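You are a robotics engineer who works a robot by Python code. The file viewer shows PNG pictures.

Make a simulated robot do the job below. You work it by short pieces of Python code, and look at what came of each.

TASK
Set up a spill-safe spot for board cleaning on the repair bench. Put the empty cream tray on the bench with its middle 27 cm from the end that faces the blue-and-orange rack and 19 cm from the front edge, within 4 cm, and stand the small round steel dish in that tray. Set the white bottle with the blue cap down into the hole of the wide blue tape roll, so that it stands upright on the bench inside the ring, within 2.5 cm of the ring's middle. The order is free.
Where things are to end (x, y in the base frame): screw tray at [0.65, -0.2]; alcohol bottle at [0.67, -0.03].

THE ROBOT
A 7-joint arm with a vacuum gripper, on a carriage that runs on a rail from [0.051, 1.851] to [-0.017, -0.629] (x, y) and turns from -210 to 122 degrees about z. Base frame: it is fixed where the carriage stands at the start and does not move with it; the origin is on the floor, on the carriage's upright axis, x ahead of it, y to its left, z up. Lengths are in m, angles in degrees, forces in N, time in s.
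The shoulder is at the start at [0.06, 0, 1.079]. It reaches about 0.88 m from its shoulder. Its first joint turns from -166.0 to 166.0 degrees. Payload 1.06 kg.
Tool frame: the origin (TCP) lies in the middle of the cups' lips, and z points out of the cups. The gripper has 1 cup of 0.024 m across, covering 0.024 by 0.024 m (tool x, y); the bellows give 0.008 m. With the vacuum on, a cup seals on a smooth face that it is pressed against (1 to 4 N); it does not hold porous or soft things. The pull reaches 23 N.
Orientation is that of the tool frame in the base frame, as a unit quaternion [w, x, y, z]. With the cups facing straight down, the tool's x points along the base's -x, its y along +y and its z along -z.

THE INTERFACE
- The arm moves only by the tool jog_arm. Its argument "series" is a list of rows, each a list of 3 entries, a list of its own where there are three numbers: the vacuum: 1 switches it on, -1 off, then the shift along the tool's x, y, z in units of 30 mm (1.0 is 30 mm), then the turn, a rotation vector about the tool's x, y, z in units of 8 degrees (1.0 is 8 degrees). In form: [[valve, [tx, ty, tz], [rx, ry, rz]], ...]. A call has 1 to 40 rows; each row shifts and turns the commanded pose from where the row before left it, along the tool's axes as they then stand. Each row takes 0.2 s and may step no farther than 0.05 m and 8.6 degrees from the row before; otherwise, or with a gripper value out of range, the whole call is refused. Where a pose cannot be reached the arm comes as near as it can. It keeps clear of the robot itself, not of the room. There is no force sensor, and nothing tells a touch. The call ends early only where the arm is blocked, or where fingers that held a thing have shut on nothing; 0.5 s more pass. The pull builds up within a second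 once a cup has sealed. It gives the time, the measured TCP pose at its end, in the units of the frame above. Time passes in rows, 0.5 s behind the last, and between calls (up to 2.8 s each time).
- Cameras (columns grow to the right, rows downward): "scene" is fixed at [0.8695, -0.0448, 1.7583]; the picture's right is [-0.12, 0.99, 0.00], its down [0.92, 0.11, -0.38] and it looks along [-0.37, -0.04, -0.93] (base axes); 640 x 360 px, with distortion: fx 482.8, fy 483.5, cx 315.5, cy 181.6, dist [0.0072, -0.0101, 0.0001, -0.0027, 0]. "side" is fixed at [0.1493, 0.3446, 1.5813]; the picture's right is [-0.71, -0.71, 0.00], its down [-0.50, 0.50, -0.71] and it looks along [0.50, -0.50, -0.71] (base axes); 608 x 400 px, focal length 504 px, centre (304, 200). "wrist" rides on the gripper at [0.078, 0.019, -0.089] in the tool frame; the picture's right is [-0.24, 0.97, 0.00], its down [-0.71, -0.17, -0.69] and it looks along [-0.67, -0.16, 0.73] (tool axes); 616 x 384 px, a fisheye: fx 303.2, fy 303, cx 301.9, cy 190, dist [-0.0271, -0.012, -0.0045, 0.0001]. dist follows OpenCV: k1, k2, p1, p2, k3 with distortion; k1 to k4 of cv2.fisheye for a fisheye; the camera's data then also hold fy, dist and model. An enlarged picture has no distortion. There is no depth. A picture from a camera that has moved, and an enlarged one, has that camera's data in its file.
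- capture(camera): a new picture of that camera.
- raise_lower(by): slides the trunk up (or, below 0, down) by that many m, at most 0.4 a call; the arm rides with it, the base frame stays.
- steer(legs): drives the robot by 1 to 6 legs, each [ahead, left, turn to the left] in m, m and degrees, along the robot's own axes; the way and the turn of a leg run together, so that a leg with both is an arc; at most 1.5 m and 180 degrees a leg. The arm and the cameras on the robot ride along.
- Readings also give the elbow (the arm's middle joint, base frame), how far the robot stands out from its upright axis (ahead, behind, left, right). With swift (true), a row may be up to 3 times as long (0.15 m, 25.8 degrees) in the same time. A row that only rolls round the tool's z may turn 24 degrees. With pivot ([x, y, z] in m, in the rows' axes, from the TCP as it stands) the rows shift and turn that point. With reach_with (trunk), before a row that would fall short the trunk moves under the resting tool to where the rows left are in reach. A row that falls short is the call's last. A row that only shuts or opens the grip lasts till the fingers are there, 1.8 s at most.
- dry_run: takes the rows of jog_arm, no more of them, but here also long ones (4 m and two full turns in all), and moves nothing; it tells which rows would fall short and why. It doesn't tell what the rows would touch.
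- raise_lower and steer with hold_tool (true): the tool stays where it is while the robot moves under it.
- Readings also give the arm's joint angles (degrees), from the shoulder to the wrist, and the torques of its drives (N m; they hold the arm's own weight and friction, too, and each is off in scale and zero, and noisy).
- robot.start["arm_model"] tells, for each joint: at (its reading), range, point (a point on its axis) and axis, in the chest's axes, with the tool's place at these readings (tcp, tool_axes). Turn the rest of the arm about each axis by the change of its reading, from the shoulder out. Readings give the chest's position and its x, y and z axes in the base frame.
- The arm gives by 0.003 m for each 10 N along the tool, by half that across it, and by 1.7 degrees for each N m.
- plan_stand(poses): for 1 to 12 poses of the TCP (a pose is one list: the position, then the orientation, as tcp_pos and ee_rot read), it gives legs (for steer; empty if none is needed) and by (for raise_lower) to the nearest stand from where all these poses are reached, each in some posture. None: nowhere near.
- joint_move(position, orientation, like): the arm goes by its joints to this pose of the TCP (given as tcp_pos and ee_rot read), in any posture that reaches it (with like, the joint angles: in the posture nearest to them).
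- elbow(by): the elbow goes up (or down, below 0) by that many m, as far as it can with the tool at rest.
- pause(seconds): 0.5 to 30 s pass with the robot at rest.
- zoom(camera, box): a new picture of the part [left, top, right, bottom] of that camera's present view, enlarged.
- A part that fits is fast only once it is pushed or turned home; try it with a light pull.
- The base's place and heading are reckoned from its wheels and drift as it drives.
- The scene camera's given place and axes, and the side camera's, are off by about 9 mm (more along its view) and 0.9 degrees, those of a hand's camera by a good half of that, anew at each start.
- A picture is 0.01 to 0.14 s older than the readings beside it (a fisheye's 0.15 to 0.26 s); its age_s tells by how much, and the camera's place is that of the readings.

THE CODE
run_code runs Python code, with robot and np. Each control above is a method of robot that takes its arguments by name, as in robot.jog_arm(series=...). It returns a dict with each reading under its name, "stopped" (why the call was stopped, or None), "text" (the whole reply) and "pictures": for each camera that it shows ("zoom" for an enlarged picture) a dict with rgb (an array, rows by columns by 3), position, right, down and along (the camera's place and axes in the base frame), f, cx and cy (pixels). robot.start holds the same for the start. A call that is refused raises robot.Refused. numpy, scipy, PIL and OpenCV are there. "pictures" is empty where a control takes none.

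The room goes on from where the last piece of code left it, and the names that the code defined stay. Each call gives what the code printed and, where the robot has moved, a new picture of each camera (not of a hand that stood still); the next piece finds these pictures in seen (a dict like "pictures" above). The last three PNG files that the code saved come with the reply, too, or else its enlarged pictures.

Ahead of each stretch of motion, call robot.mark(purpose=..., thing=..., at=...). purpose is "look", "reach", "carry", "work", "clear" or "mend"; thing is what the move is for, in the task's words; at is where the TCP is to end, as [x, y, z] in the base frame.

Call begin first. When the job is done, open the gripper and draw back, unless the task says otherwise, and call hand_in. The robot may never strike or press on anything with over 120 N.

Request:
begin()

```text
The code runs in /workdir/runs/start0.
time: 0.0
tcp_pos: [0.3129, -0.3039, 1.0293]
ee_rot: [0.0, 0.0, 1.0, 0.001]
joint angles: [41.4, 9.7, -9.5, 116.2, 1.9, 54.3, -51.9]
joint torques: [0.01, -9.09, 0.39, -4.94, 0.09, 0.08, -0.05]
elbow: [0.1256, -0.0645, 1.3987]
trunk travel left (down, up): [-0.486, 0.104]
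robot x, y, heading: [0.0041, 0.0025, -0.1]
stands out: [0.369, 0.223, 2.064, 0.842]
chest position: [-0.0008, 0.0002, 1.0784]
chest axes: [[1.0, 0.0, 0.0], [0.0, 1.0, 0.0], [0.0, 0.0, 1.0]]
at 0 s; pictures: scene, wrist, side
```

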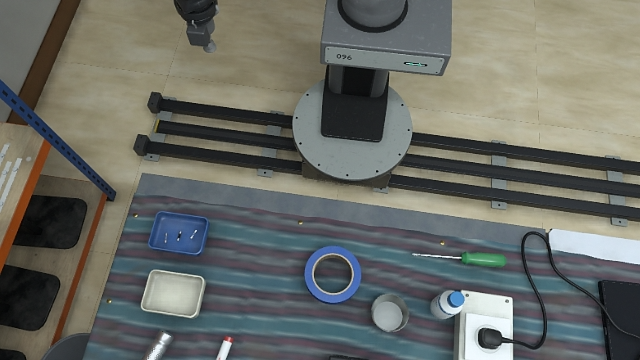

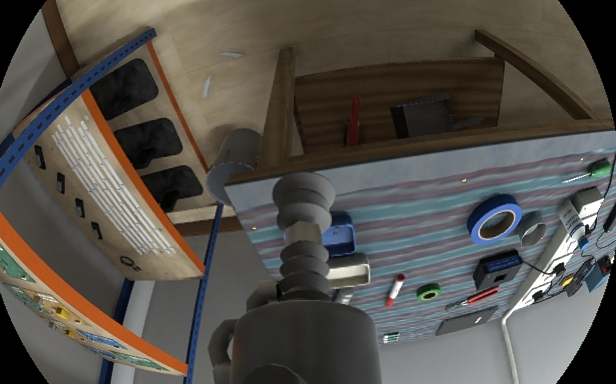

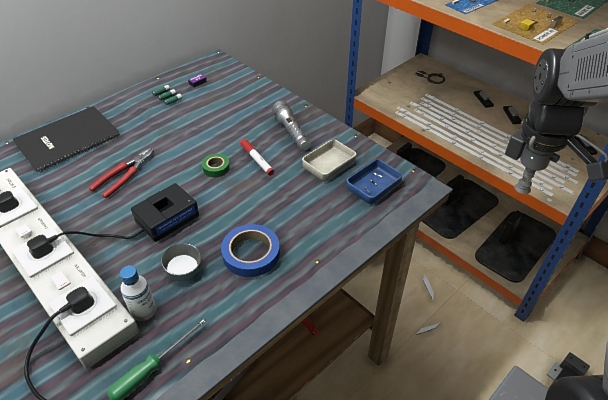

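```python
import json
from PIL import Image
s=robot.start
for k,v in s.items():
    if k!='pictures': print(k,v)
for c,p in s['pictures'].items():
    print(c,{k:v for k,v in p.items() if k!='rgb'})
z1=robot.zoom(camera='scene',box=[280,220,500,344])
z2=robot.zoom(camera='side',box=[100,200,300,332])
z3=robot.zoom(camera='scene',box=[80,160,330,340])
for z in (z1,z2,z3):
    p=z['pictures']['zoom'];print(p['rgb'].shape,{k:v for k,v in p.items() if k!='rgb'})
```

```text
stopped None
text time: 0.0
tcp_pos: [0.3129, -0.3039, 1.0293]
ee_rot: [0.0, 0.0, 1.0, 0.001]
joint angles: [41.4, 9.7, -9.5, 116.2, 1.9, 54.3, -51.9]
joint torques: [0.01, -9.09, 0.39, -4.94, 0.09, 0.08, -0.05]
elbow: [0.1256, -0.0645, 1.3987]
trunk travel left (down, up): [-0.486, 0.104]
robot x, y, heading: [0.0041, 0.0025, -0.1]
stands out: [0.369, 0.223, 2.064, 0.842]
chest position: [-0.0008, 0.0002, 1.0784]
chest axes: [[1.0, 0.0, 0.0], [0.0, 1.0, 0.0], [0.0, 0.0, 1.0]]
time 0.0
tcp_pos [0.3129, -0.3039, 1.0293]
ee_rot [0.0, 0.0, 1.0, 0.001]
joint angles [41.4, 9.7, -9.5, 116.2, 1.9, 54.3, -51.9]
joint torques [0.01, -9.09, 0.39, -4.94, 0.09, 0.08, -0.05]
elbow [0.1256, -0.0645, 1.3987]
trunk travel left (down, up) [-0.486, 0.104]
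robot x, y, heading [0.0041, 0.0025, -0.1]
stands out [0.369, 0.223, 2.064, 0.842]
chest position [-0.0008, 0.0002, 1.0784]
chest axes [[1.0, 0.0, 0.0], [0.0, 1.0, 0.0], [0.0, 0.0, 1.0]]
arm_model {'at': [41.39, 9.65, -9.5, 116.22, 1.95, 54.27, -51.89], 'range': [[-164.0, 164.0], [-84.0, 118.0], [-147.0, 147.0], [2.0, 147.0], [-164.0, 164.0], [-115.0, 115.0], [-172.0, 172.0]], 'point': [[0.06, 0.0, -0.1637], [0.06, 0.0, 0.0], [0.0725, -0.011, 0.098], [0.1246, -0.0651, 0.3206], [0.1947, -0.1524, 0.2856], [0.3131, -0.3034, 0.1476], [0.3131, -0.3034, 0.0776]], 'axis': [[0.0, 0.0, -1.0], [0.6612, 0.7503, 0.0], [0.1258, -0.1108, 0.9858], [0.7742, 0.6323, -0.0277], [0.5009, -0.6388, -0.584], [0.7869, 0.6171, -0.0001], [-0.0001, -0.0001, -1.0]], 'slides': [False, False, False, False, False, False, False], 'tcp': [0.3131, -0.3034, -0.0504], 'tool_axes': [[-1.0, 0.0001, 0.0001], [0.0001, 1.0, -0.0001], [-0.0001, -0.0001, -1.0]]}
scene {'position': array([ 0.8695, -0.0448,  1.7583]), 'right': array([-0.1162,  0.9932,  0.    ]), 'down': array([ 0.9202,  0.1076, -0.3764]), 'along': array([-0.3739, -0.0437, -0.9264]), 'f': 482.8, 'cx': 315.5, 'cy': 181.6, 'fy': 483.5, 'dist': array([ 0.0072, -0.0101,  0.0001, -0.0027,  0.    ]), 'model': 'radial', 'age_s': 0.04}
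wrist {'position': array([ 0.2335, -0.2849,  1.1164]), 'right': array([ 0.2351,  0.972 , -0.0016]), 'down': array([ 0.7079, -0.17  ,  0.6855]), 'along': array([ 0.666 , -0.1622, -0.7281]), 'f': 303.2, 'cx': 301.9, 'cy': 190.0, 'fy': 303.0, 'dist': array([-0.0271, -0.012 , -0.0045,  0.0001]), 'model': 'fisheye', 'age_s': 0.209}
side {'position': array([0.1493, 0.3446, 1.5813]), 'right': array([-0.7068, -0.7074,  0.    ]), 'down': array([-0.5007,  0.5003, -0.7064]), 'along': array([ 0.4997, -0.4993, -0.7078]), 'f': 503.7, 'cx': 304.0, 'cy': 200.0, 'age_s': 0.023}
(358, 640, 3) {'position': array([ 0.8695, -0.0448,  1.7583]), 'right': array([-0.1162,  0.9932,  0.    ]), 'down': array([ 0.9202,  0.1076, -0.3764]), 'along': array([-0.3739, -0.0437, -0.9264]), 'f': 1395.5, 'cx': 103.8, 'cy': -110.9, 'age_s': 0.04}
(400, 608, 3) {'position': array([0.1493, 0.3446, 1.5813]), 'right': array([-0.7068, -0.7074,  0.    ]), 'down': array([-0.5007,  0.5003, -0.7064]), 'along': array([ 0.4997, -0.4993, -0.7078]), 'f': 1526.2, 'cx': 619.2, 'cy': -0.0, 'age_s': 0.023}
(358, 640, 3) {'position': array([ 0.8695, -0.0448,  1.7583]), 'right': array([-0.1162,  0.9932,  0.    ]), 'down': array([ 0.9202,  0.1076, -0.3764]), 'along': array([-0.3739, -0.0437, -0.9264]), 'f': 963.1, 'cx': 539.0, 'cy': 42.9, 'age_s': 0.04}
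at 0 s; pictures: 002_zoom.png, 003_zoom.png, 004_zoom.png
```

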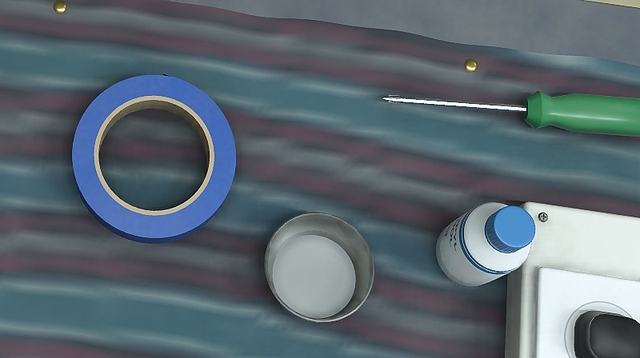

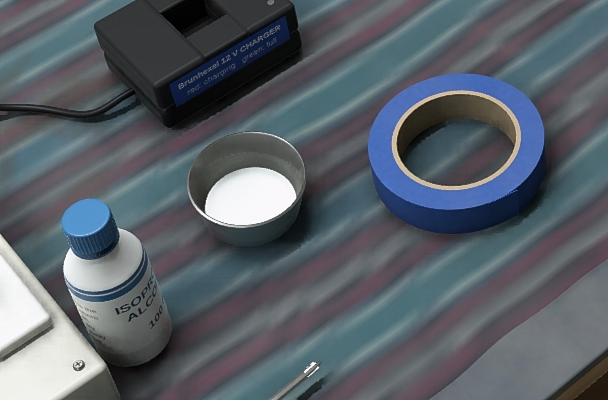

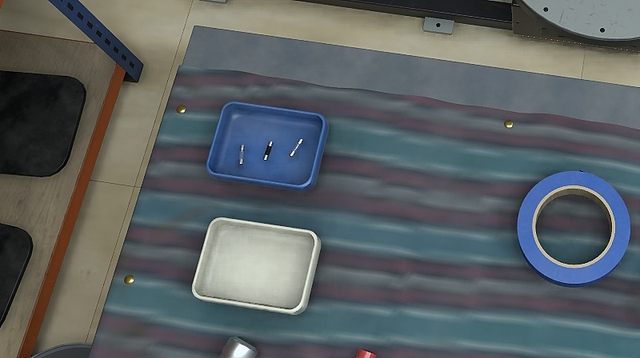

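```python
import cv2
from scipy.spatial.transform import Rotation as Rot
from scipy.optimize import least_squares
def Rm(p): return np.array([p['right'],p['down'],p['along']]).T
def Kof(p): return np.array([[p['f'],0,p['cx']],[0,p.get('fy',p['f']),p['cy']],[0,0,1.]])
def ray(p,uv):
    uv=np.array(uv,float).reshape(1,1,2)
    m=p.get('model')
    if m=='fisheye': n=cv2.fisheye.undistortPoints(uv,Kof(p),np.array(p['dist'],float))[0,0]
    elif m=='radial': n=cv2.undistortPoints(uv,Kof(p),np.array(p['dist'],float))[0,0]
    else: n=(uv[0,0]-[p['cx'],p['cy']])/p['f']
    d=Rm(p)@np.array([n[0],n[1],1.]);return np.array(p['position'],float),d/np.linalg.norm(d)
def proj(p,X):
    X=np.array(X,float).reshape(-1,3)
    c=(X-p['position'])@np.linalg.inv(Rm(p)).T
    m=p.get('model')
    if m=='fisheye': return cv2.fisheye.projectPoints(c.reshape(-1,1,3),np.zeros(3),np.zeros(3),Kof(p),np.array(p['dist'],float))[0].reshape(-1,2)
    if m=='radial': return cv2.projectPoints(c.reshape(-1,1,3),np.zeros(3),np.zeros(3),Kof(p),np.array(p['dist'],float))[0].reshape(-1,2)
    return c[:,:2]/c[:,2:]*p['f']+[p['cx'],p['cy']]
def onz(p,uv,z):
    o,d=ray(p,uv);return o+d*(z-o[2])/d[2]
def tri(*obs):
    A=np.zeros((3,3));b=np.zeros(3);rs=[ray(p,uv) for p,uv in obs]
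    for o,d in rs:
        M=np.eye(3)-np.outer(d,d);A+=M;b+=M@o
    X=np.linalg.solve(A,b)
    return X,[round(float(np.linalg.norm(np.cross(X-o,d))),4) for o,d in rs]
np.set_printoptions(precision=4,suppress=True)
P0=s['pictures'];Z1,Z2,Z3=[z['pictures']['zoom'] for z in (z1,z2,z3)]
for a,b in [((136,215),(413,170)),((300,222),(317,262)),((442,242),(188,361)),((109,301),(355,136)),((142,173),(453,189))]:
    print(tri((P0['scene'],a),(P0['side'],b)))
print('cap',tri((Z1,(514,227)),(Z2,(86,217))))
print('tape',tri((Z1,(154,156)),(Z2,(456,140))))
print('dish rim',tri((Z1,(319,267)),(Z2,(246,179))))
print('dish bot',tri((Z1,(314,276)),(Z2,(250,203))))
def zoom(c,box): return robot.zoom(camera=c,box=box)['pictures']['zoom']
Z4=zoom('side',[280,110,470,235])
Z5=zoom('wrist',[420,130,616,290])
Z6=zoom('wrist',[200,140,420,310])
```

```text
(array([ 0.5959, -0.4579,  0.7935]), [0.004, 0.004])
(array([ 0.5708, -0.1128,  0.7835]), [0.0003, 0.0003])
(array([0.5797, 0.19  , 0.7786]), [0.0032, 0.0032])
(array([ 0.776 , -0.4623,  0.7939]), [0.0013, 0.0013])
(array([ 0.4971, -0.474 ,  0.7867]), [0.0058, 0.0058])
cap (array([0.715 , 0.1894, 0.9019]), [0.0036, 0.0036])
tape (array([ 0.6777, -0.0327,  0.81  ]), [0.0002, 0.0002])
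dish rim (array([0.7403, 0.0842, 0.8184]), [0.0025, 0.0025])
dish bot (array([0.7429, 0.0848, 0.7918]), [0.0026, 0.0026])
at 0 s; pictures: 005_zoom.png, 006_zoom.png, 007_zoom.png
```

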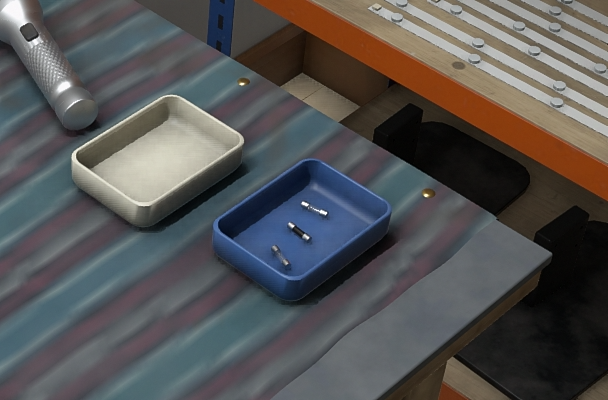

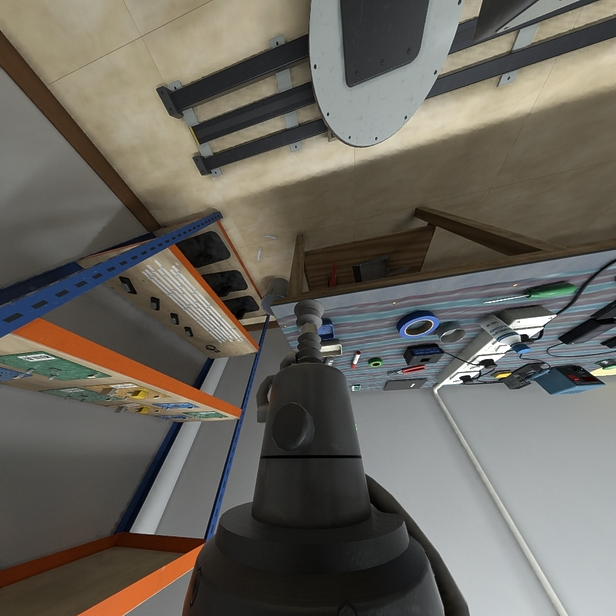

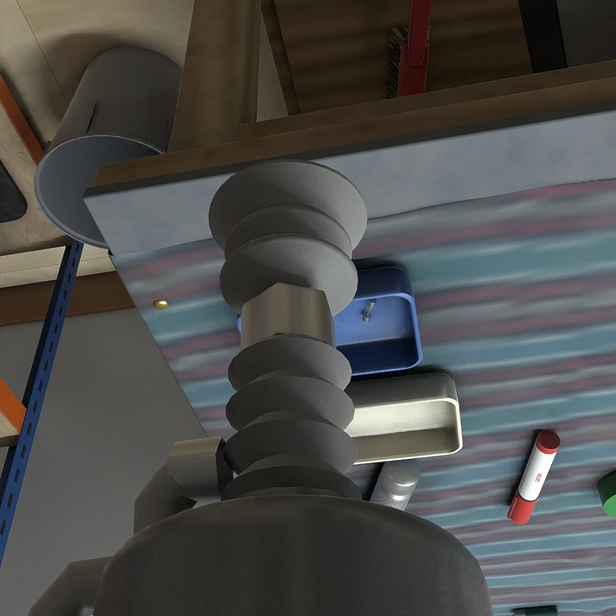

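```python
for Z in (Z5,Z6): print({k:v for k,v in Z.items() if k!='rgb'})
def zc(c,u,v,w):
    H,W=P0[c]['rgb'].shape[:2];h=w*H/W
    l=int(np.clip(u-w/2,0,W-w));t=int(np.clip(v-h/2,0,H-h))
    return zoom(c,[l,t,int(l+w),int(t+h)])
def ann(p,pts=(),name='a.png',sc=1,lines=()):
    im=np.ascontiguousarray(p['rgb']).copy()
    if sc!=1: im=cv2.resize(im,None,fx=sc,fy=sc,interpolation=cv2.INTER_CUBIC)
    for X in pts:
        u,v=(proj(p,X)[0]+.5)*sc-.5;cv2.drawMarker(im,(int(round(u)),int(round(v))),(255,0,0),cv2.MARKER_CROSS,9,1)
    for L in lines:
        uv=(proj(p,L)+.5)*sc-.5
        cv2.polylines(im,[np.round(uv*16).astype(np.int32)],False,(255,255,0),1,cv2.LINE_AA,4)
    Image.fromarray(im).save(name)
def circ(c,r,n=60):
    t=np.linspace(0,2*np.pi,n);return np.array(c)+r*np.c_[np.cos(t),np.sin(t),0*t]
tcp0=np.array(s['tcp_pos'])
Zs=zc('side',525,180,100);Zc=zc('scene',208,35,106)
ann(Zs,[tcp0],'a.png',lines=[circ(tcp0,.012)]);ann(Zc,[tcp0],'b.png',lines=[circ(tcp0,.012)]);ann(Z6,[tcp0],'c.png',lines=[circ(tcp0,.012)])
```

```text
{'position': array([ 0.2335, -0.2849,  1.1164]), 'right': array([ 0.2351,  0.972 , -0.0016]), 'down': array([ 0.7079, -0.17  ,  0.6855]), 'along': array([ 0.666 , -0.1622, -0.7281]), 'f': 143.6, 'cx': 307.8, 'cy': 307.8, 'age_s': 0.209}
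{'position': array([ 0.2335, -0.2849,  1.1164]), 'right': array([ 0.2351,  0.972 , -0.0016]), 'down': array([ 0.7079, -0.17  ,  0.6855]), 'along': array([ 0.666 , -0.1622, -0.7281]), 'f': 756.2, 'cx': 282.6, 'cy': 205.2, 'age_s': 0.209}
at 0 s; pictures: a.png, b.png, c.png
```

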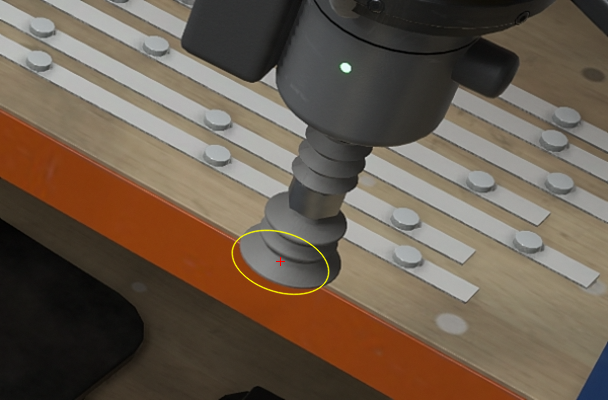

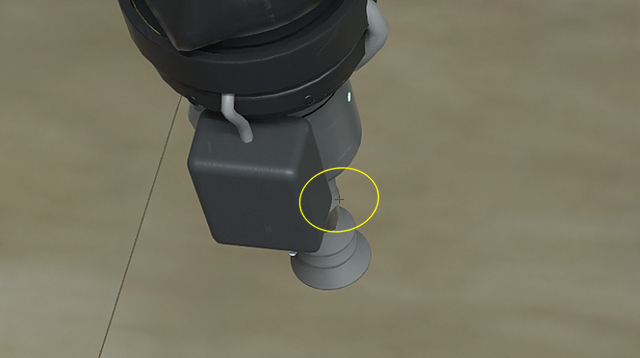

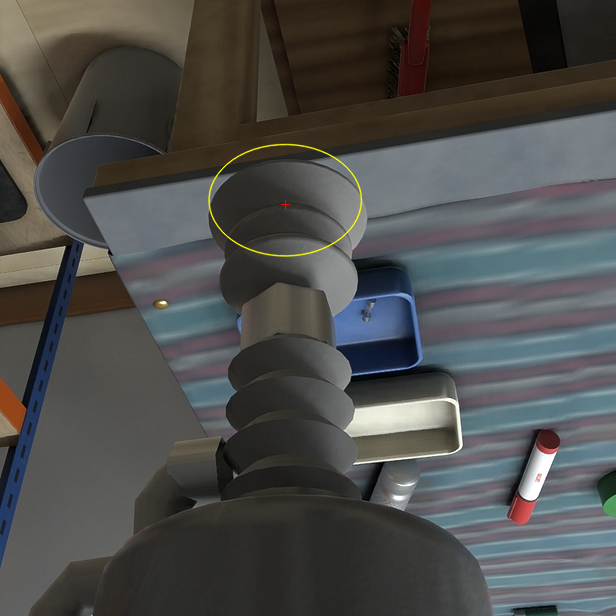

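```python
pinsS=[(136,215),(300,222),(442,242),(109,301),(142,173)]
pinsD=[(413,170),(317,262),(188,361),(355,136),(453,189)]
def to_full(Z,c,uv):
    o,d=ray(Z,uv);return proj(P0[c],o+d)[0]
tiles=[];ZZ={}
for c,L in (('scene',pinsS),('side',pinsD)):
    row=[]
    for i,(u,v) in enumerate(L):
        Z=zc(c,u,v,100);ZZ[c,i]=Z
        o,d=ray(P0[c],(u,v));uu,vv=np.round(proj(Z,o+d)[0]).astype(int)
        t=Z['rgb'][vv-30:vv+30,uu-30:uu+30];print(c,i,uu-30,vv-30)
        Z['off']=(uu-30,vv-30)
        row.append(cv2.resize(t,None,fx=4,fy=4,interpolation=cv2.INTER_CUBIC))
    tiles.append(np.hstack(row))
Image.fromarray(np.vstack(tiles)).save('a.png')
W1=zoom('wrist',[430,165,530,255]);print({k:v for k,v in W1.items() if k!='rgb'})
Image.fromarray(W1['rgb']).save('b.png')
Image.fromarray(cv2.resize(P0['wrist']['rgb'][140:300,440:616],None,fx=5,fy=5,interpolation=cv2.INTER_CUBIC)).save('c.png')
```

```text
scene 0 290 156
scene 1 289 155
scene 2 290 155
scene 3 290 155
scene 4 289 156
side 0 274 173
side 1 274 173
side 2 274 173
side 3 274 173
side 4 274 173
{'position': array([ 0.2335, -0.2849,  1.1164]), 'right': array([ 0.2351,  0.972 , -0.0016]), 'down': array([ 0.7079, -0.17  ,  0.6855]), 'along': array([ 0.666 , -0.1622, -0.7281]), 'f': 1142.2, 'cx': -517.6, 'cy': 206.9, 'age_s': 0.209}
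at 0 s; pictures: a.png, b.png, c.png
```

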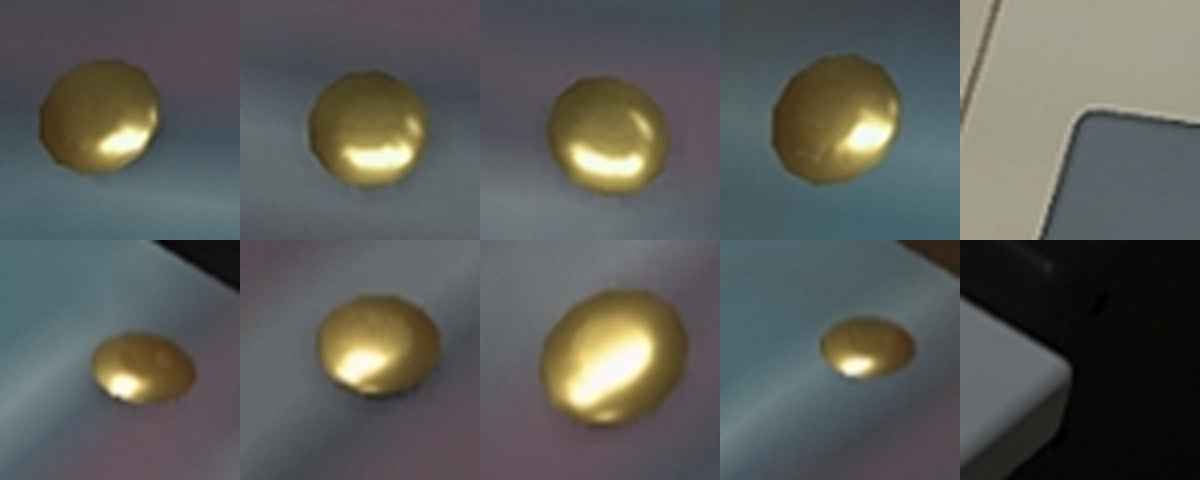

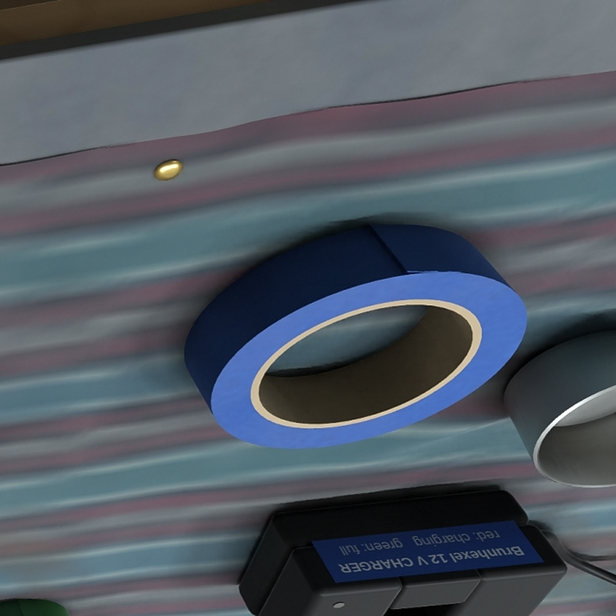

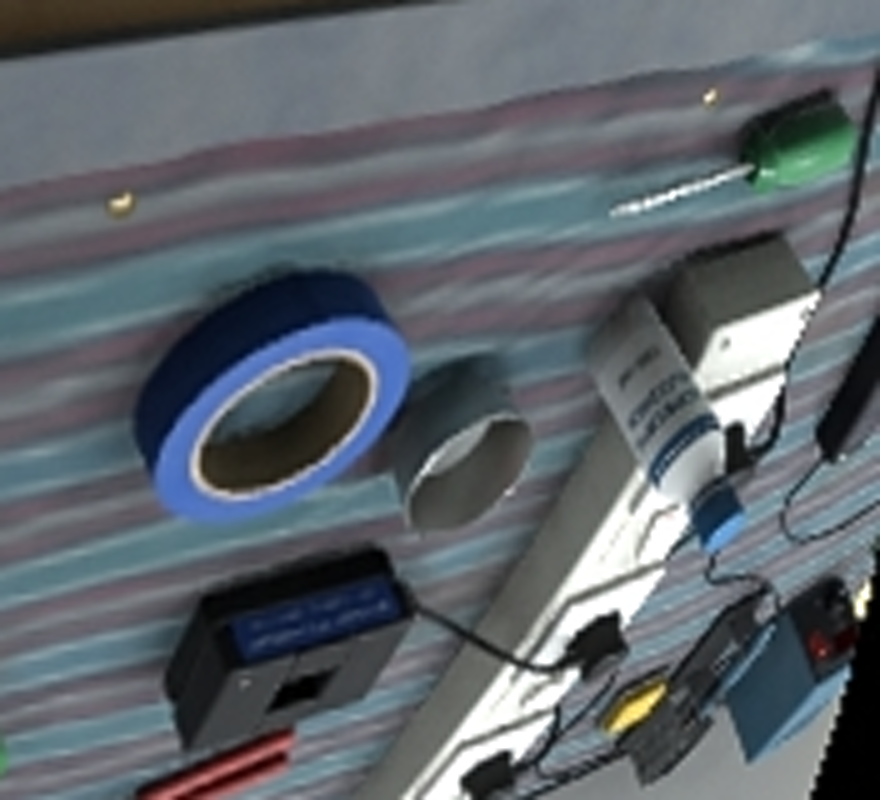

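```python
def tp(c,i,x,y):
    Z=ZZ[c,i];return (c,Z,(Z['off'][0]+(x%240+.5)/4-.5,Z['off'][1]+(y%240+.5)/4-.5))
wf=lambda x,y:('wrist',P0['wrist'],(440+(x+.5)/5-.5,140+(y+.5)/5-.5))
OBS={
'p0':[tp('scene',0,100,117),tp('side',0,143,369),('wrist',Z6,(161,304))],
'p1':[tp('scene',1,368,128),tp('side',1,378,345),('wrist',W1,(168,169.5))],
'p2':[tp('scene',2,608,136),tp('side',2,614,358),wf(710,96)],
'p3':[tp('scene',3,836,119),tp('side',3,868,347)],
'corner':[tp('scene',4,1079,109),tp('side',4,1079,367),('wrist',Z6,(83,197))],
'tape':[('scene',Z1,(154,156)),('side',Z2,(456,139)),('wrist',W1,(367,364))],
'cap':[('scene',Z1,(514,227)),('side',Z2,(86,217))],
'tcp':[('scene',Zc,(331,257)),('side',Zs,(290,256)),('wrist',Z6,(288,221))],
}
KNOWN={'tcp':(tcp0,[.0007]*3),'tape':([.67,-.03,.81],[.003,.003,1])}
CI={'scene':0,'side':1,'wrist':2}
def corr(c,p,x):
    e=x[6*CI[c]:6*CI[c]+6];R=Rm(p);R2=R@Rot.from_rotvec(e[3:]).as_matrix()
    q=dict(p);q['position']=np.array(p['position'])+R@e[:3];q['right'],q['down'],q['along']=R2.T;return q
def fit():
    global CX,PT
    names=list(OBS)
    X0=np.concatenate([np.zeros(18)]+[tri(*[(p,uv) for c,p,uv in OBS[n]])[0] if len(OBS[n])>1 else KNOWN[n][0] for n in names])
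    def res(x,show=False):
        r=[]
        for k,sc in enumerate((1,1,.55)):
            r+=list(x[6*k:6*k+6]/(sc*np.array([.005,.005,.008,.01,.01,.01])))
        P={n:x[18+3*i:21+3*i] for i,n in enumerate(names)}
        for n in names:
            ee=[]
            for c,p,uv in OBS[n]:
                o,d=ray(corr(c,p,x),uv);v=P[n]-o;L=np.linalg.norm(v);e=np.cross(v,d)
                r+=list(e/(.0003+.0005*L));ee.append(round(np.linalg.norm(e)*1e3,1))
            if show: print(n,P[n],ee)
            if n in KNOWN: r+=list((P[n]-KNOWN[n][0])/KNOWN[n][1])
        zs=np.array([P[n][2] for n in ('p0','p1','p2','p3')]);r+=list((zs-zs.mean())/.0004)
        return np.array(r)
    sol=least_squares(res,X0,x_scale=.01);res(sol.x,True);CX=sol.x[:18];print(CX.reshape(3,6),sol.cost)
    sd=np.sqrt(np.diag(np.linalg.inv(sol.jac.T@sol.jac)));print('sd',sd[18:].reshape(-1,3)[:7])
    PT={n:sol.x[18+3*i:21+3*i] for i,n in enumerate(names)}
fit()
C=lambda c,p:corr(c,p,CX)
Zb=zoom('scene',[250,60,460,200])
ann(C('scene',Zb),[], 'a.png',lines=[circ([0,0,z],.22) for z in (.15,.2)])
T1=zc('scene',173,294,110);T2=zc('side',329,160,100)
Image.fromarray(T1['rgb']).save('b.png');Image.fromarray(T2['rgb']).save('c.png')
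```

```text
p0 [ 0.5863 -0.4536  0.8003] [np.float64(0.2), np.float64(0.3), np.float64(0.2)]
p1 [ 0.5617 -0.1065  0.8005] [np.float64(0.4), np.float64(0.1), np.float64(0.3)]
p2 [0.5704 0.1918 0.8002] [np.float64(0.4), np.float64(0.5), np.float64(0.6)]
p3 [ 0.7656 -0.4582  0.8003] [np.float64(0.1), np.float64(0.1)]
corner [ 0.4884 -0.4654  0.7975] [np.float64(0.3), np.float64(0.4), np.float64(0.2)]
tape [ 0.6667 -0.027   0.8256] [np.float64(0.8), np.float64(0.6), np.float64(0.7)]
cap [0.704  0.1912 0.9166] [np.float64(0.0), np.float64(0.0)]
tcp [ 0.3132 -0.3041  1.0293] [np.float64(0.5), np.float64(0.2), np.float64(0.1)]
[[ 0.0022 -0.0041 -0.0114  0.0108  0.0042 -0.0026]
 [-0.0011 -0.0023  0.0098 -0.0031  0.0028  0.003 ]
 [-0.0006 -0.0025 -0.0005 -0.0009 -0.001   0.0064]] 8.790405577800541
sd [[0.0018 0.0019 0.0022]
 [0.0017 0.0015 0.0022]
 [0.0022 0.0026 0.0022]
 [0.0025 0.0023 0.0022]
 [0.0015 0.0019 0.0022]
 [0.002  0.0018 0.0023]
 [0.0025 0.0027 0.0024]]
at 0 s; pictures: a.png, b.png, c.png
```

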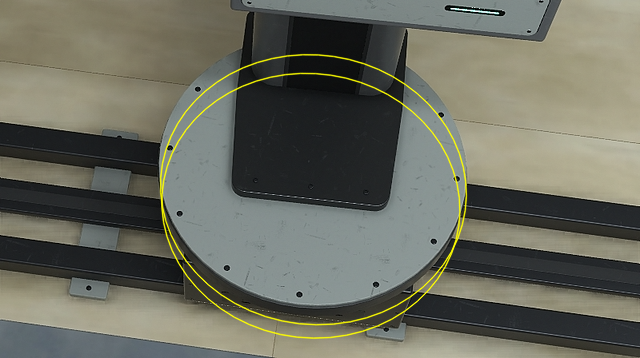

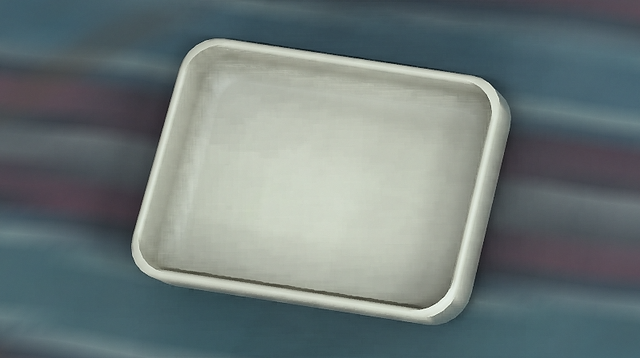

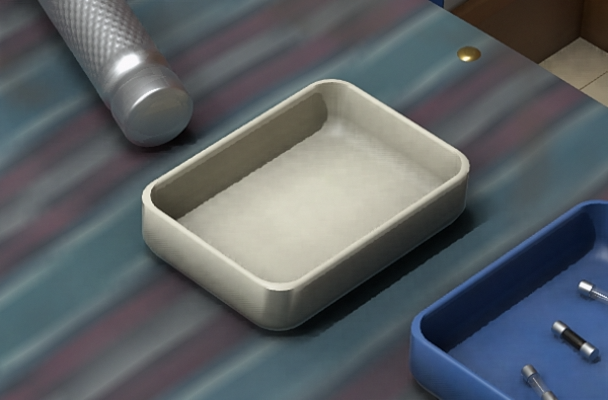

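```python
S=C('scene',P0['scene']);D=C('side',P0['side'])
zb=.798
print('front',[onz(S,uv,zb) for uv in [(142,173),(300,193.5),(450,213),(640,238)]],[onz(D,uv,zb) for uv in [(453,189),(190,400)]])
print('end',[onz(S,uv,zb) for uv in [(83,360)]],[onz(D,uv,zb) for uv in [(222,50)]])
t1=C('scene',T1);t2=C('side',T2)
cs=[]
for a,b in [((197,44),(469,162)),((496,86),(277,290)),((441,317),(142,197)),((137,268),(331,79))]:
    X,e=tri((t1,a),(t2,b));cs.append(X);print(X,e)
cs=np.array(cs);print('tray',cs.mean(0),np.linalg.norm(cs-np.roll(cs,1,0),axis=1))
D1=zc('scene',390,313,106);D2=zc('side',181,262,100);B1=zc('scene',448,303,106);B2=zc('side',136,292,100)
Image.fromarray(np.vstack([D1['rgb'],B1['rgb']])).save('a.png');Image.fromarray(np.vstack([D2['rgb'],B2['rgb']])).save('b.png')
print(D1['rgb'].shape,D2['rgb'].shape)
ann(S,[[.65,-.2,zb],[.685,-.2,zb],[.67,-.03,zb]],'c.png',2)
```

```text
front [array([ 0.4895, -0.4648,  0.798 ]), array([ 0.4962, -0.1155,  0.798 ]), array([0.5023, 0.2078, 0.798 ]), array([0.5104, 0.6054, 0.798 ])] [array([ 0.4889, -0.4661,  0.798 ]), array([0.5164, 0.2291, 0.798 ])]
end [array([ 0.8773, -0.4763,  0.798 ])] [array([ 1.339 , -0.4929,  0.798 ])]
[ 0.7015 -0.3804  0.8266] [0.0003, 0.0003]
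[ 0.7039 -0.2773  0.8264] [0.0004, 0.0004]
[ 0.7787 -0.2814  0.8226] [0.0007, 0.0007]
[ 0.7752 -0.383   0.8237] [0.0007, 0.0007]
tray [ 0.7398 -0.3305  0.8249] [0.0738 0.1031 0.075  0.1017]
(358, 640, 3) (400, 608, 3)
at 0 s; pictures: a.png, b.png, c.png
```

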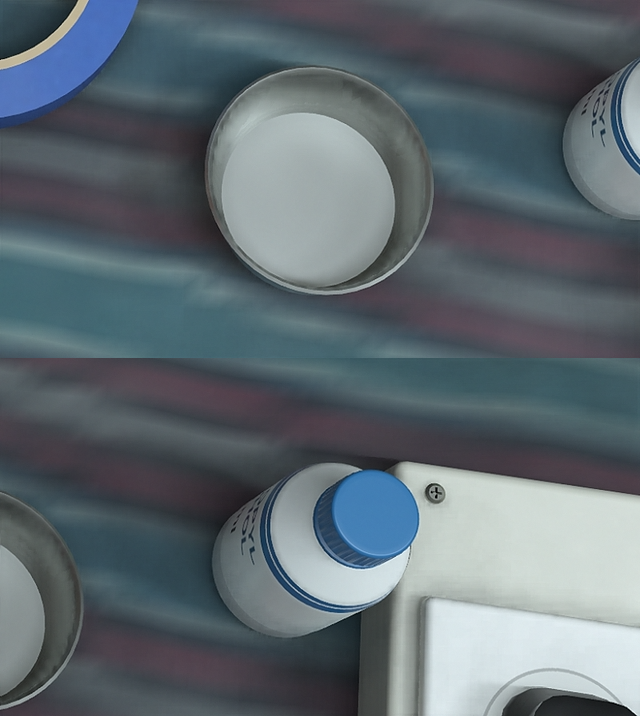

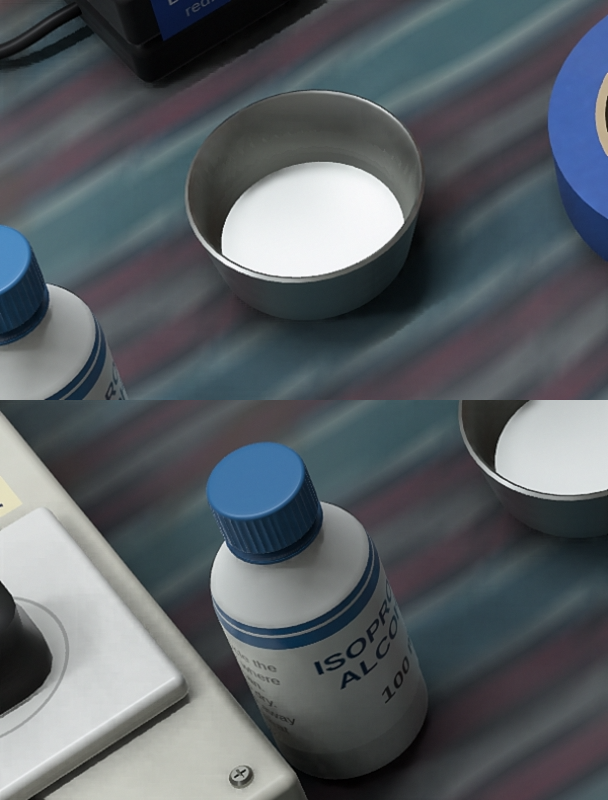

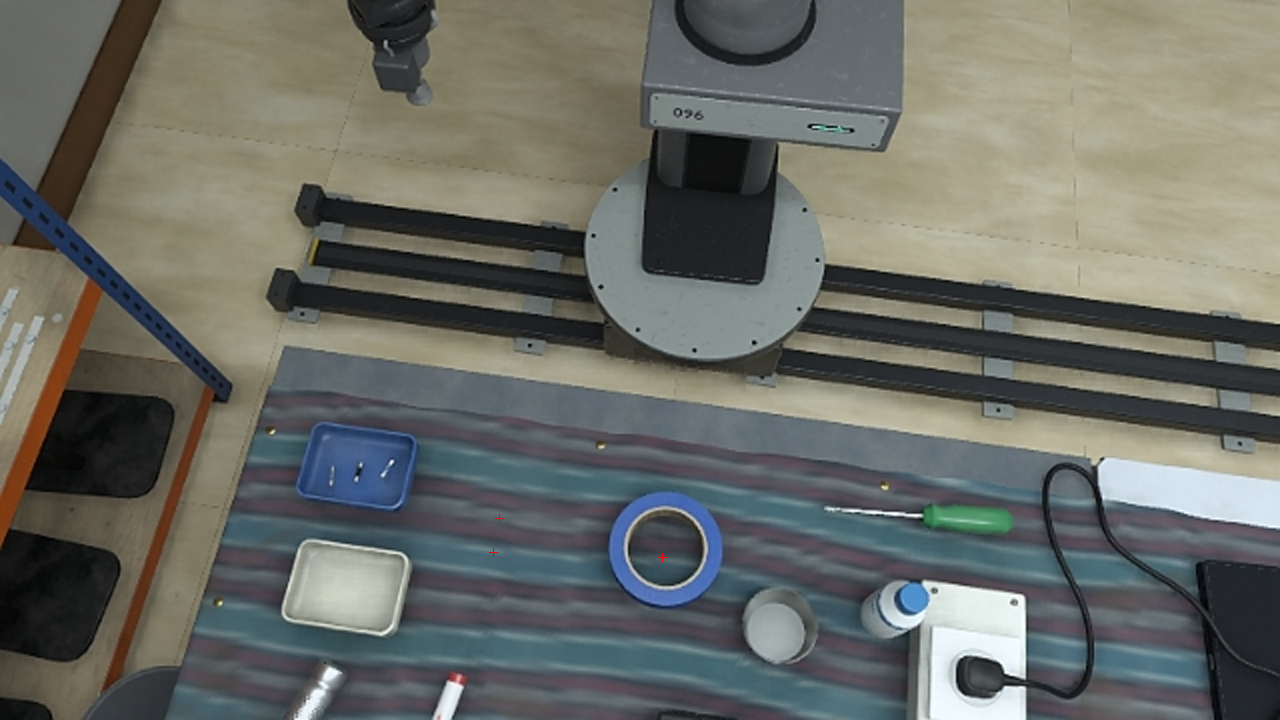

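```python
def fitc(obs,x0):
    def res(x): return np.concatenate([[np.linalg.norm(onz(p,uv,x[2])[:2]-x[:2])-x[3] for uv in L] for p,L in obs])
    so=least_squares(res,x0,x_scale=.01);return so.x,np.abs(so.fun).max()
d1,d2,b1,b2=C('scene',D1),C('side',D2),C('scene',B1),C('side',B2)
rim=fitc([(d1,[(205,178),(318,66),(434,182),(322,295)]),(d2,[(185,192),(310,90),(425,178),(300,282)])],[.73,.09,.83,.035]);print('rim',rim)
bot=fitc([(d1,[(222,198),(306,112),(395,203),(310,287)]),(d2,[(221,240),(318,162),(403,215),(250,186),(380,181)])],[.73,.09,.8,.03]);print('bot',bot)
cap=fitc([(b1,[(332,513-358),(376,470-358),(419,514-358),(376,557-358)]),(b2,[(207,85),(258,42),(305,76),(254,118)])],[.70,.19,.917,.013]);print('cap',cap)
za,zb_=C('scene',Z1),C('side',Z2)
ring=fitc([(za,[(99,156),(154,100),(210,156),(154,210)]),(zb_,[(397,143),(456,95),(516,136),(456,186)])],[.67,-.03,.825,.04]);print('ring',ring)
print('bottle base',[onz(b2,uv,.799) for uv in [(345,379),(428,305),(400,362),(295,362)]])
ann(d2,[], 'a.png',lines=[circ(rim[0][:3],rim[0][3]),circ(bot[0][:3],bot[0][3]),circ([*bot[0][:2],.799],.03)])
ann(b2,[], 'b.png',lines=[circ(cap[0][:3],cap[0][3]),circ([*cap[0][:2],.799],.022)])
ann(b1,[], 'c.png',lines=[circ(cap[0][:3],cap[0][3]),circ([*cap[0][:2],.799],.022)])
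q=[0,0,1,0]
print(robot.plan_stand(poses=[[.74,-.33,.8]+q,[.74,-.33,.9]+q,[.667,-.2,.8]+q,[.73,.09,.8]+q,[.73,.09,.9]+q,[.704,.19,.91]+q,[.704,.19,1.0]+q,[.667,-.03,.91]+q])['text'])
```

```text
rim (array([0.7286, 0.0872, 0.8337, 0.0362]), np.float64(0.0012946825742743903))
bot (array([0.7316, 0.0881, 0.808 , 0.0277]), np.float64(0.0008164592994422334))
cap (array([0.7038, 0.1913, 0.9166, 0.0126]), np.float64(0.00020353750028478772))
ring (array([ 0.666 , -0.0274,  0.8258,  0.0376]), np.float64(0.0003410347457949575))
bottle base [array([0.6894, 0.204 , 0.799 ]), array([0.6935, 0.1731, 0.799 ]), array([0.6829, 0.1896, 0.799 ]), array([0.7045, 0.2111, 0.799 ])]
legs: None
by: None
at 0 s; pictures: scene, wrist, side, a.png, b.png, c.png
```

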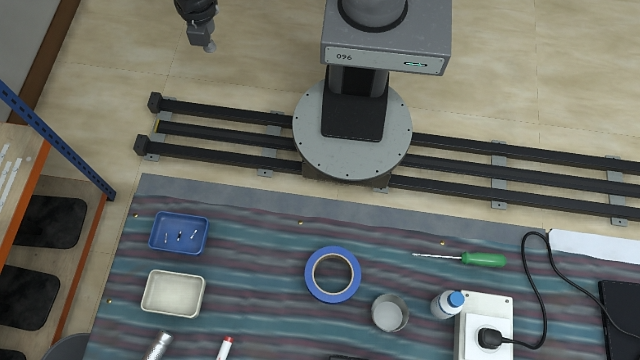

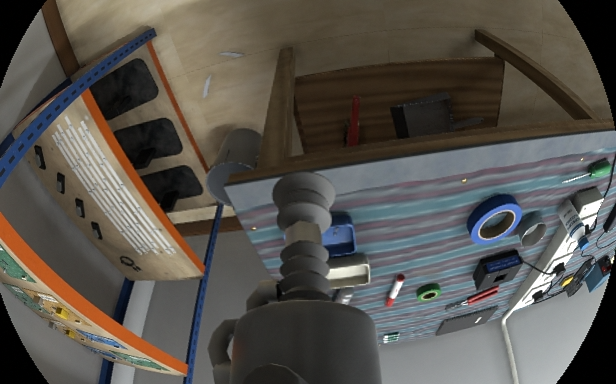

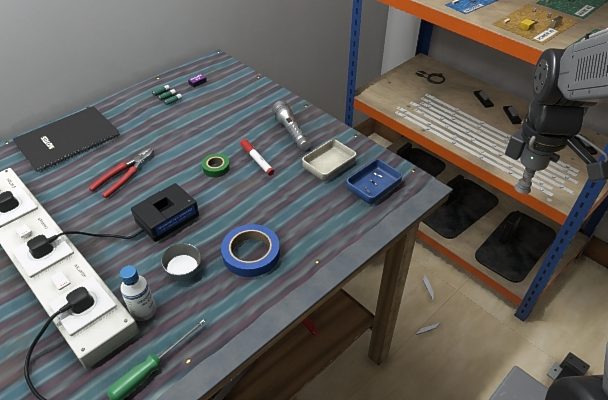

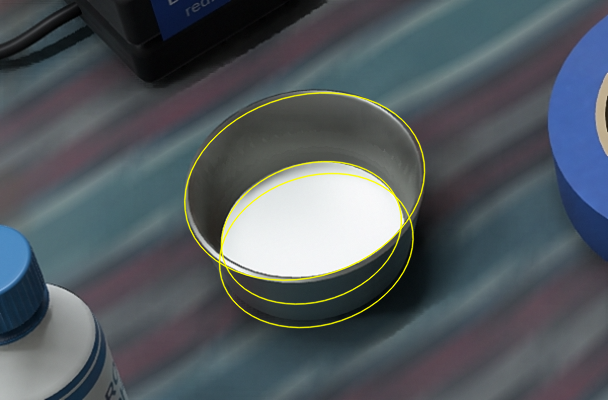

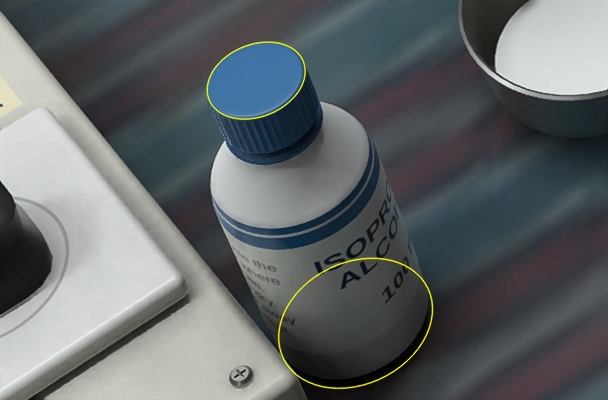

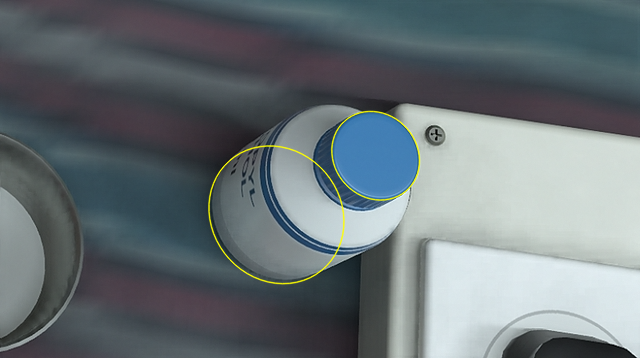

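```python
for nm,L in {'tray.722':[[.722,-.33,.798],[.722,-.33,.85],[.65,-.2,.8],[.65,-.2,.86]],
 'tray.73':[[.73,-.33,.798],[.73,-.33,.85],[.65,-.2,.8],[.65,-.2,.86]],
 'rest':[[.728,.087,.798],[.728,.087,.87],[.667,-.2,.8],[.667,-.2,.87],[.704,.191,.91],[.704,.191,.97],[.666,-.027,.97]]}.items():
    r=robot.plan_stand(poses=[p+q for p in L]);print(nm,r['text'])
def lin(d): return [-1,[-d[0]/.03,d[1]/.03,-d[2]/.03],[0,0,0]]
for tgt in ([.730,-.02,.798],[.735,-.02,.798],[.728,.087,.798],[.704,.191,.91]):
    a=np.array(tgt)+[0,0,.06]
    print(tgt,robot.dry_run(series=[lin(a-tcp0),lin([0,0,-.06])])['text'])
print('rack post',onz(S,(113,195),0))
```

```text
tray.722 legs: None
by: None
tray.73 legs: None
by: None
rest legs: None
by: None
[0.73, -0.02, 0.798] every row is in reach
[0.735, -0.02, 0.798] every row is in reach
[0.728, 0.087, 0.798] every row is in reach
[0.704, 0.191, 0.91] every row is in reach
rack post [ 0.2825 -0.8993  0.    ]
at 0 s; pictures: scene, wrist, side
```

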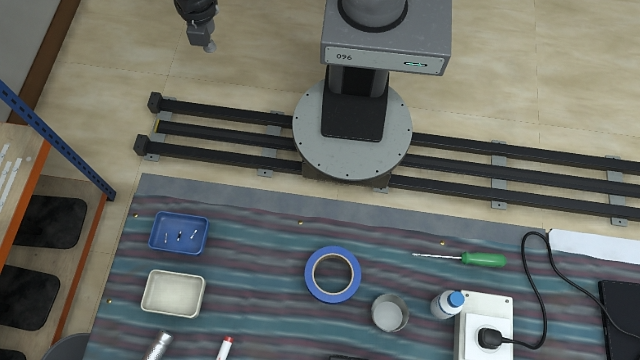

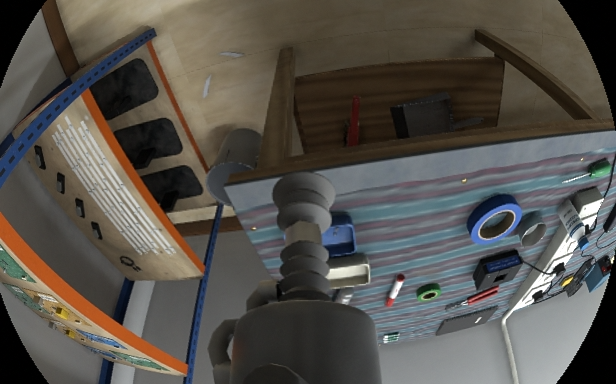

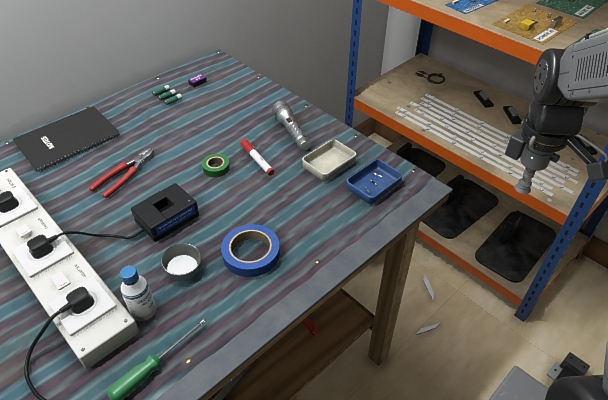

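```python
robot.mark(purpose='reach',thing='empty cream tray',at=[.724,-.33,.80])
r=robot.steer(legs=[[-.0085,-.31,0]],hold_tool=True);print(r['text'])
cur=np.array(r['tcp_pos'])
for x in (.722,.726,.73,.734):
    a=np.array([x,-.33,.85])
    print(x,robot.dry_run(series=[lin(a-cur),lin([0,0,-.053])])['text'])
```

```text
time: 7.0
tcp_pos: [0.3128, -0.3044, 1.0292]
ee_rot: [0.0, 0.0, 1.0, 0.001]
joint angles: [17.1, -13.1, 16.9, 140.3, 4.8, 52.3, -3.5]
joint torques: [0.28, -2.81, 0.04, -4.66, 0.11, 0.07, -0.1]
elbow: [0.0142, -0.2866, 1.4073]
trunk travel left (down, up): [-0.486, 0.104]
robot x, y, heading: [-0.0065, -0.3121, -0.0]
stands out: [0.368, 0.223, 2.375, 0.531]
chest position: [-0.0085, -0.3113, 1.0786]
chest axes: [[1.0, 0.0, -0.0002], [0.0, 1.0, 0.0], [0.0002, 0.0, 1.0]]
0.722 every row is in reach
0.726 every row is in reach
0.73 every row is in reach
0.734 would fall short: row 2 (row 2: the arm is stretched; short by 0.026 m and 0.0 degrees; the last pose is in reach with the trunk moved by -0.05 m; with reach_with the robot looks for a place from which the rows are in reach)
at 7 s; pictures: scene, wrist, side
```

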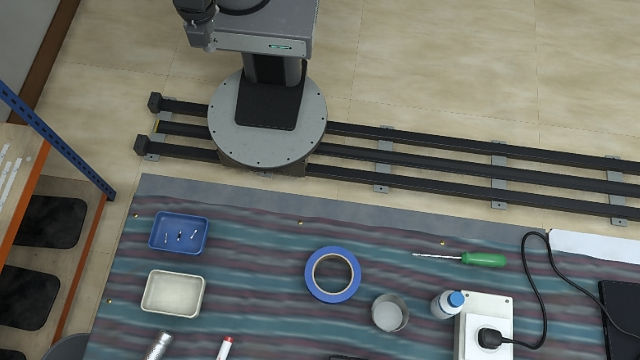

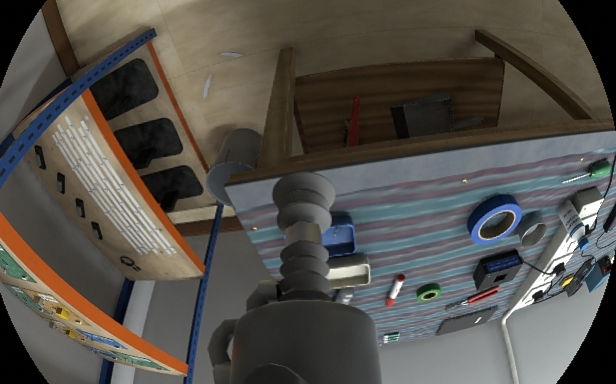

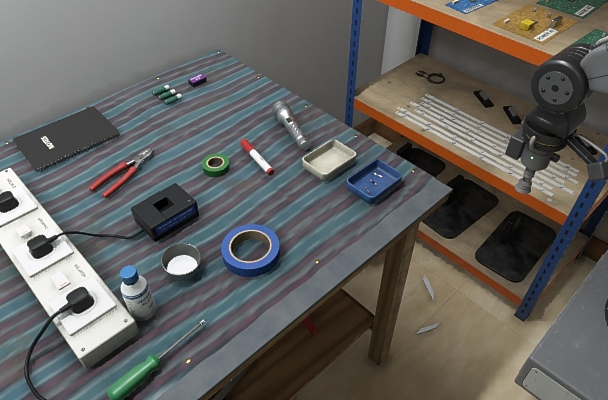

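```python
RD=np.diag([-1.,1,-1])
def Rof(r):
    w,x,y,z=r['ee_rot'];return Rot.from_quat([x,y,z,w]).as_matrix()
def smooth(pts,rad=.03):
    pts=[np.array(p,float) for p in pts];out=[pts[0]]
    for i in range(1,len(pts)-1):
        a,b,c=pts[i-1:i+2];l1,l2=np.linalg.norm(a-b),np.linalg.norm(c-b);d=min(rad,l1*.5,l2*.5)
        p,q_=b+(a-b)/l1*d,b+(c-b)/l2*d
        out+=[(1-t)**2*p+2*t*(1-t)*b+t*t*q_ for t in np.linspace(0,1,12)]
    out.append(pts[-1]);return np.array(out)
def mkrows(pts,valve,vmax=.035,acc=.01,rad=.03,Rend=None,R0=None):
    P=smooth(pts,rad);sl=np.r_[0,np.cumsum(np.linalg.norm(np.diff(P,axis=0),axis=1))];L=sl[-1]
    n=1
    while True:
        i=np.arange(n);v=np.minimum(vmax,np.minimum((i+.6)*acc,(n-i-.4)*acc))
        if v.sum()>=L: break
        n+=1
    ss=np.r_[0,np.cumsum(v)]*L/v.sum();Q=np.c_[[np.interp(ss,sl,P[:,k]) for k in range(3)]].T
    R=RC.copy() if R0 is None else R0;rv=np.zeros(3) if Rend is None else Rot.from_matrix(R.T@Rend).as_rotvec()
    rows=[]
    for k in range(n):
        d=R.T@(Q[k+1]-Q[k]);w=rv*(ss[k+1]-ss[k])/L
        rows.append([valve,(d/.03).tolist(),(np.degrees(w)/8).tolist()]);R=R@Rot.from_rotvec(w).as_matrix()
    return rows
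RC=RD.copy()
def hold(v,n): return [[v,[0,0,0],[0,0,0]]]*n
def go(rows,**k):
    global r,cur
    r=robot.jog_arm(series=rows,**k);cur=np.array(r['tcp_pos']);print(r['text']);return r
r=robot.raise_lower(by=-.05);cur=np.array(r['tcp_pos']);print(r['text'])
rows=mkrows([cur,[.70,-.329,.885],[.727,-.3305,.845]],-1,vmax=.045,acc=.012)
d=robot.dry_run(series=rows);print(len(rows),d['text'])
if 'every row' in d['text']: go(rows)
```

```text
time: 8.2
tcp_pos: [0.3126, -0.3047, 0.9778]
ee_rot: [0.0, 0.0, 1.0, 0.001]
joint angles: [17.4, -13.1, 17.1, 140.3, 4.8, 52.4, -3.7]
joint torques: [0.09, -2.37, 0.57, -4.34, 0.07, -0.02, -0.05]
elbow: [0.0146, -0.2891, 1.3584]
trunk travel left (down, up): [-0.436, 0.154]
robot x, y, heading: [-0.0065, -0.3121, -0.0]
stands out: [0.368, 0.223, 2.375, 0.531]
chest position: [-0.0091, -0.3109, 1.0294]
chest axes: [[1.0, 0.0, 0.0], [0.0, 1.0, 0.0], [0.0, 0.0, 1.0]]
14 every row is in reach
time: 11.3
tcp_pos: [0.7257, -0.3287, 0.8438]
ee_rot: [0.0, 0.0, 1.0, 0.001]
joint angles: [4.6, 74.4, 12.1, 28.8, -12.0, 77.4, 1.3]
joint torques: [0.13, -19.99, 1.28, -5.6, 0.08, -0.02, -0.1]
elbow: [0.3792, -0.3289, 1.0825]
joints allow a turn about the tool's z of: [180.0, -180.0]
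trunk travel left (down, up): [-0.436, 0.154]
robot x, y, heading: [-0.0065, -0.3121, -0.0]
stands out: [0.777, 0.223, 2.375, 0.531]
chest position: [-0.0093, -0.3109, 1.0294]
chest axes: [[1.0, 0.0, 0.0002], [0.0, 1.0, 0.0], [-0.0002, 0.0, 1.0]]
at 11 s; pictures: scene, wrist, side
```

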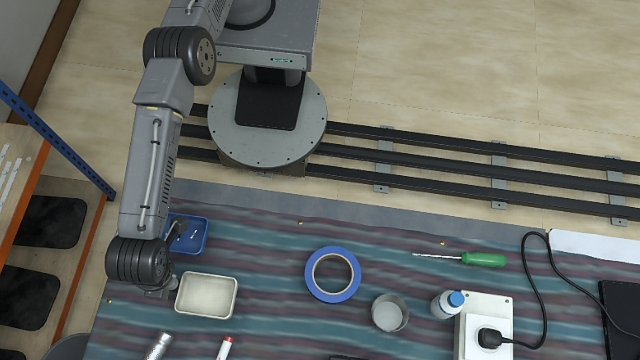

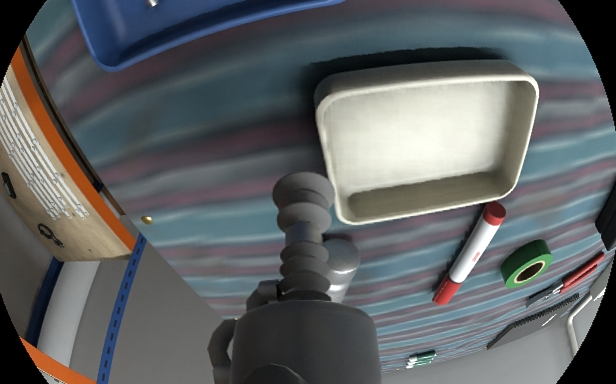

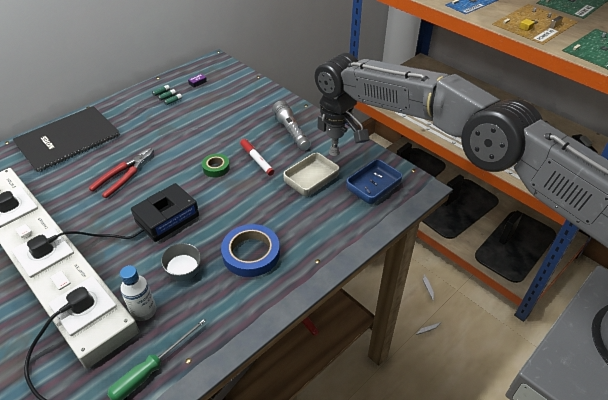

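```python
P1=dict(seen)
T1=zc('scene',206,295,110);T2=zc('side',318,168,100)
Image.fromarray(T1['rgb']).save('a.png')
ann(C('side',T2),[cur],'b.png',lines=[circ(cur,.012)])
ann(C('wrist',P1['wrist']),[cur,PT['p3']],'c.png',2,lines=[circ(cur,.012)])
```

```text
at 11 s; pictures: a.png, b.png, c.png
```

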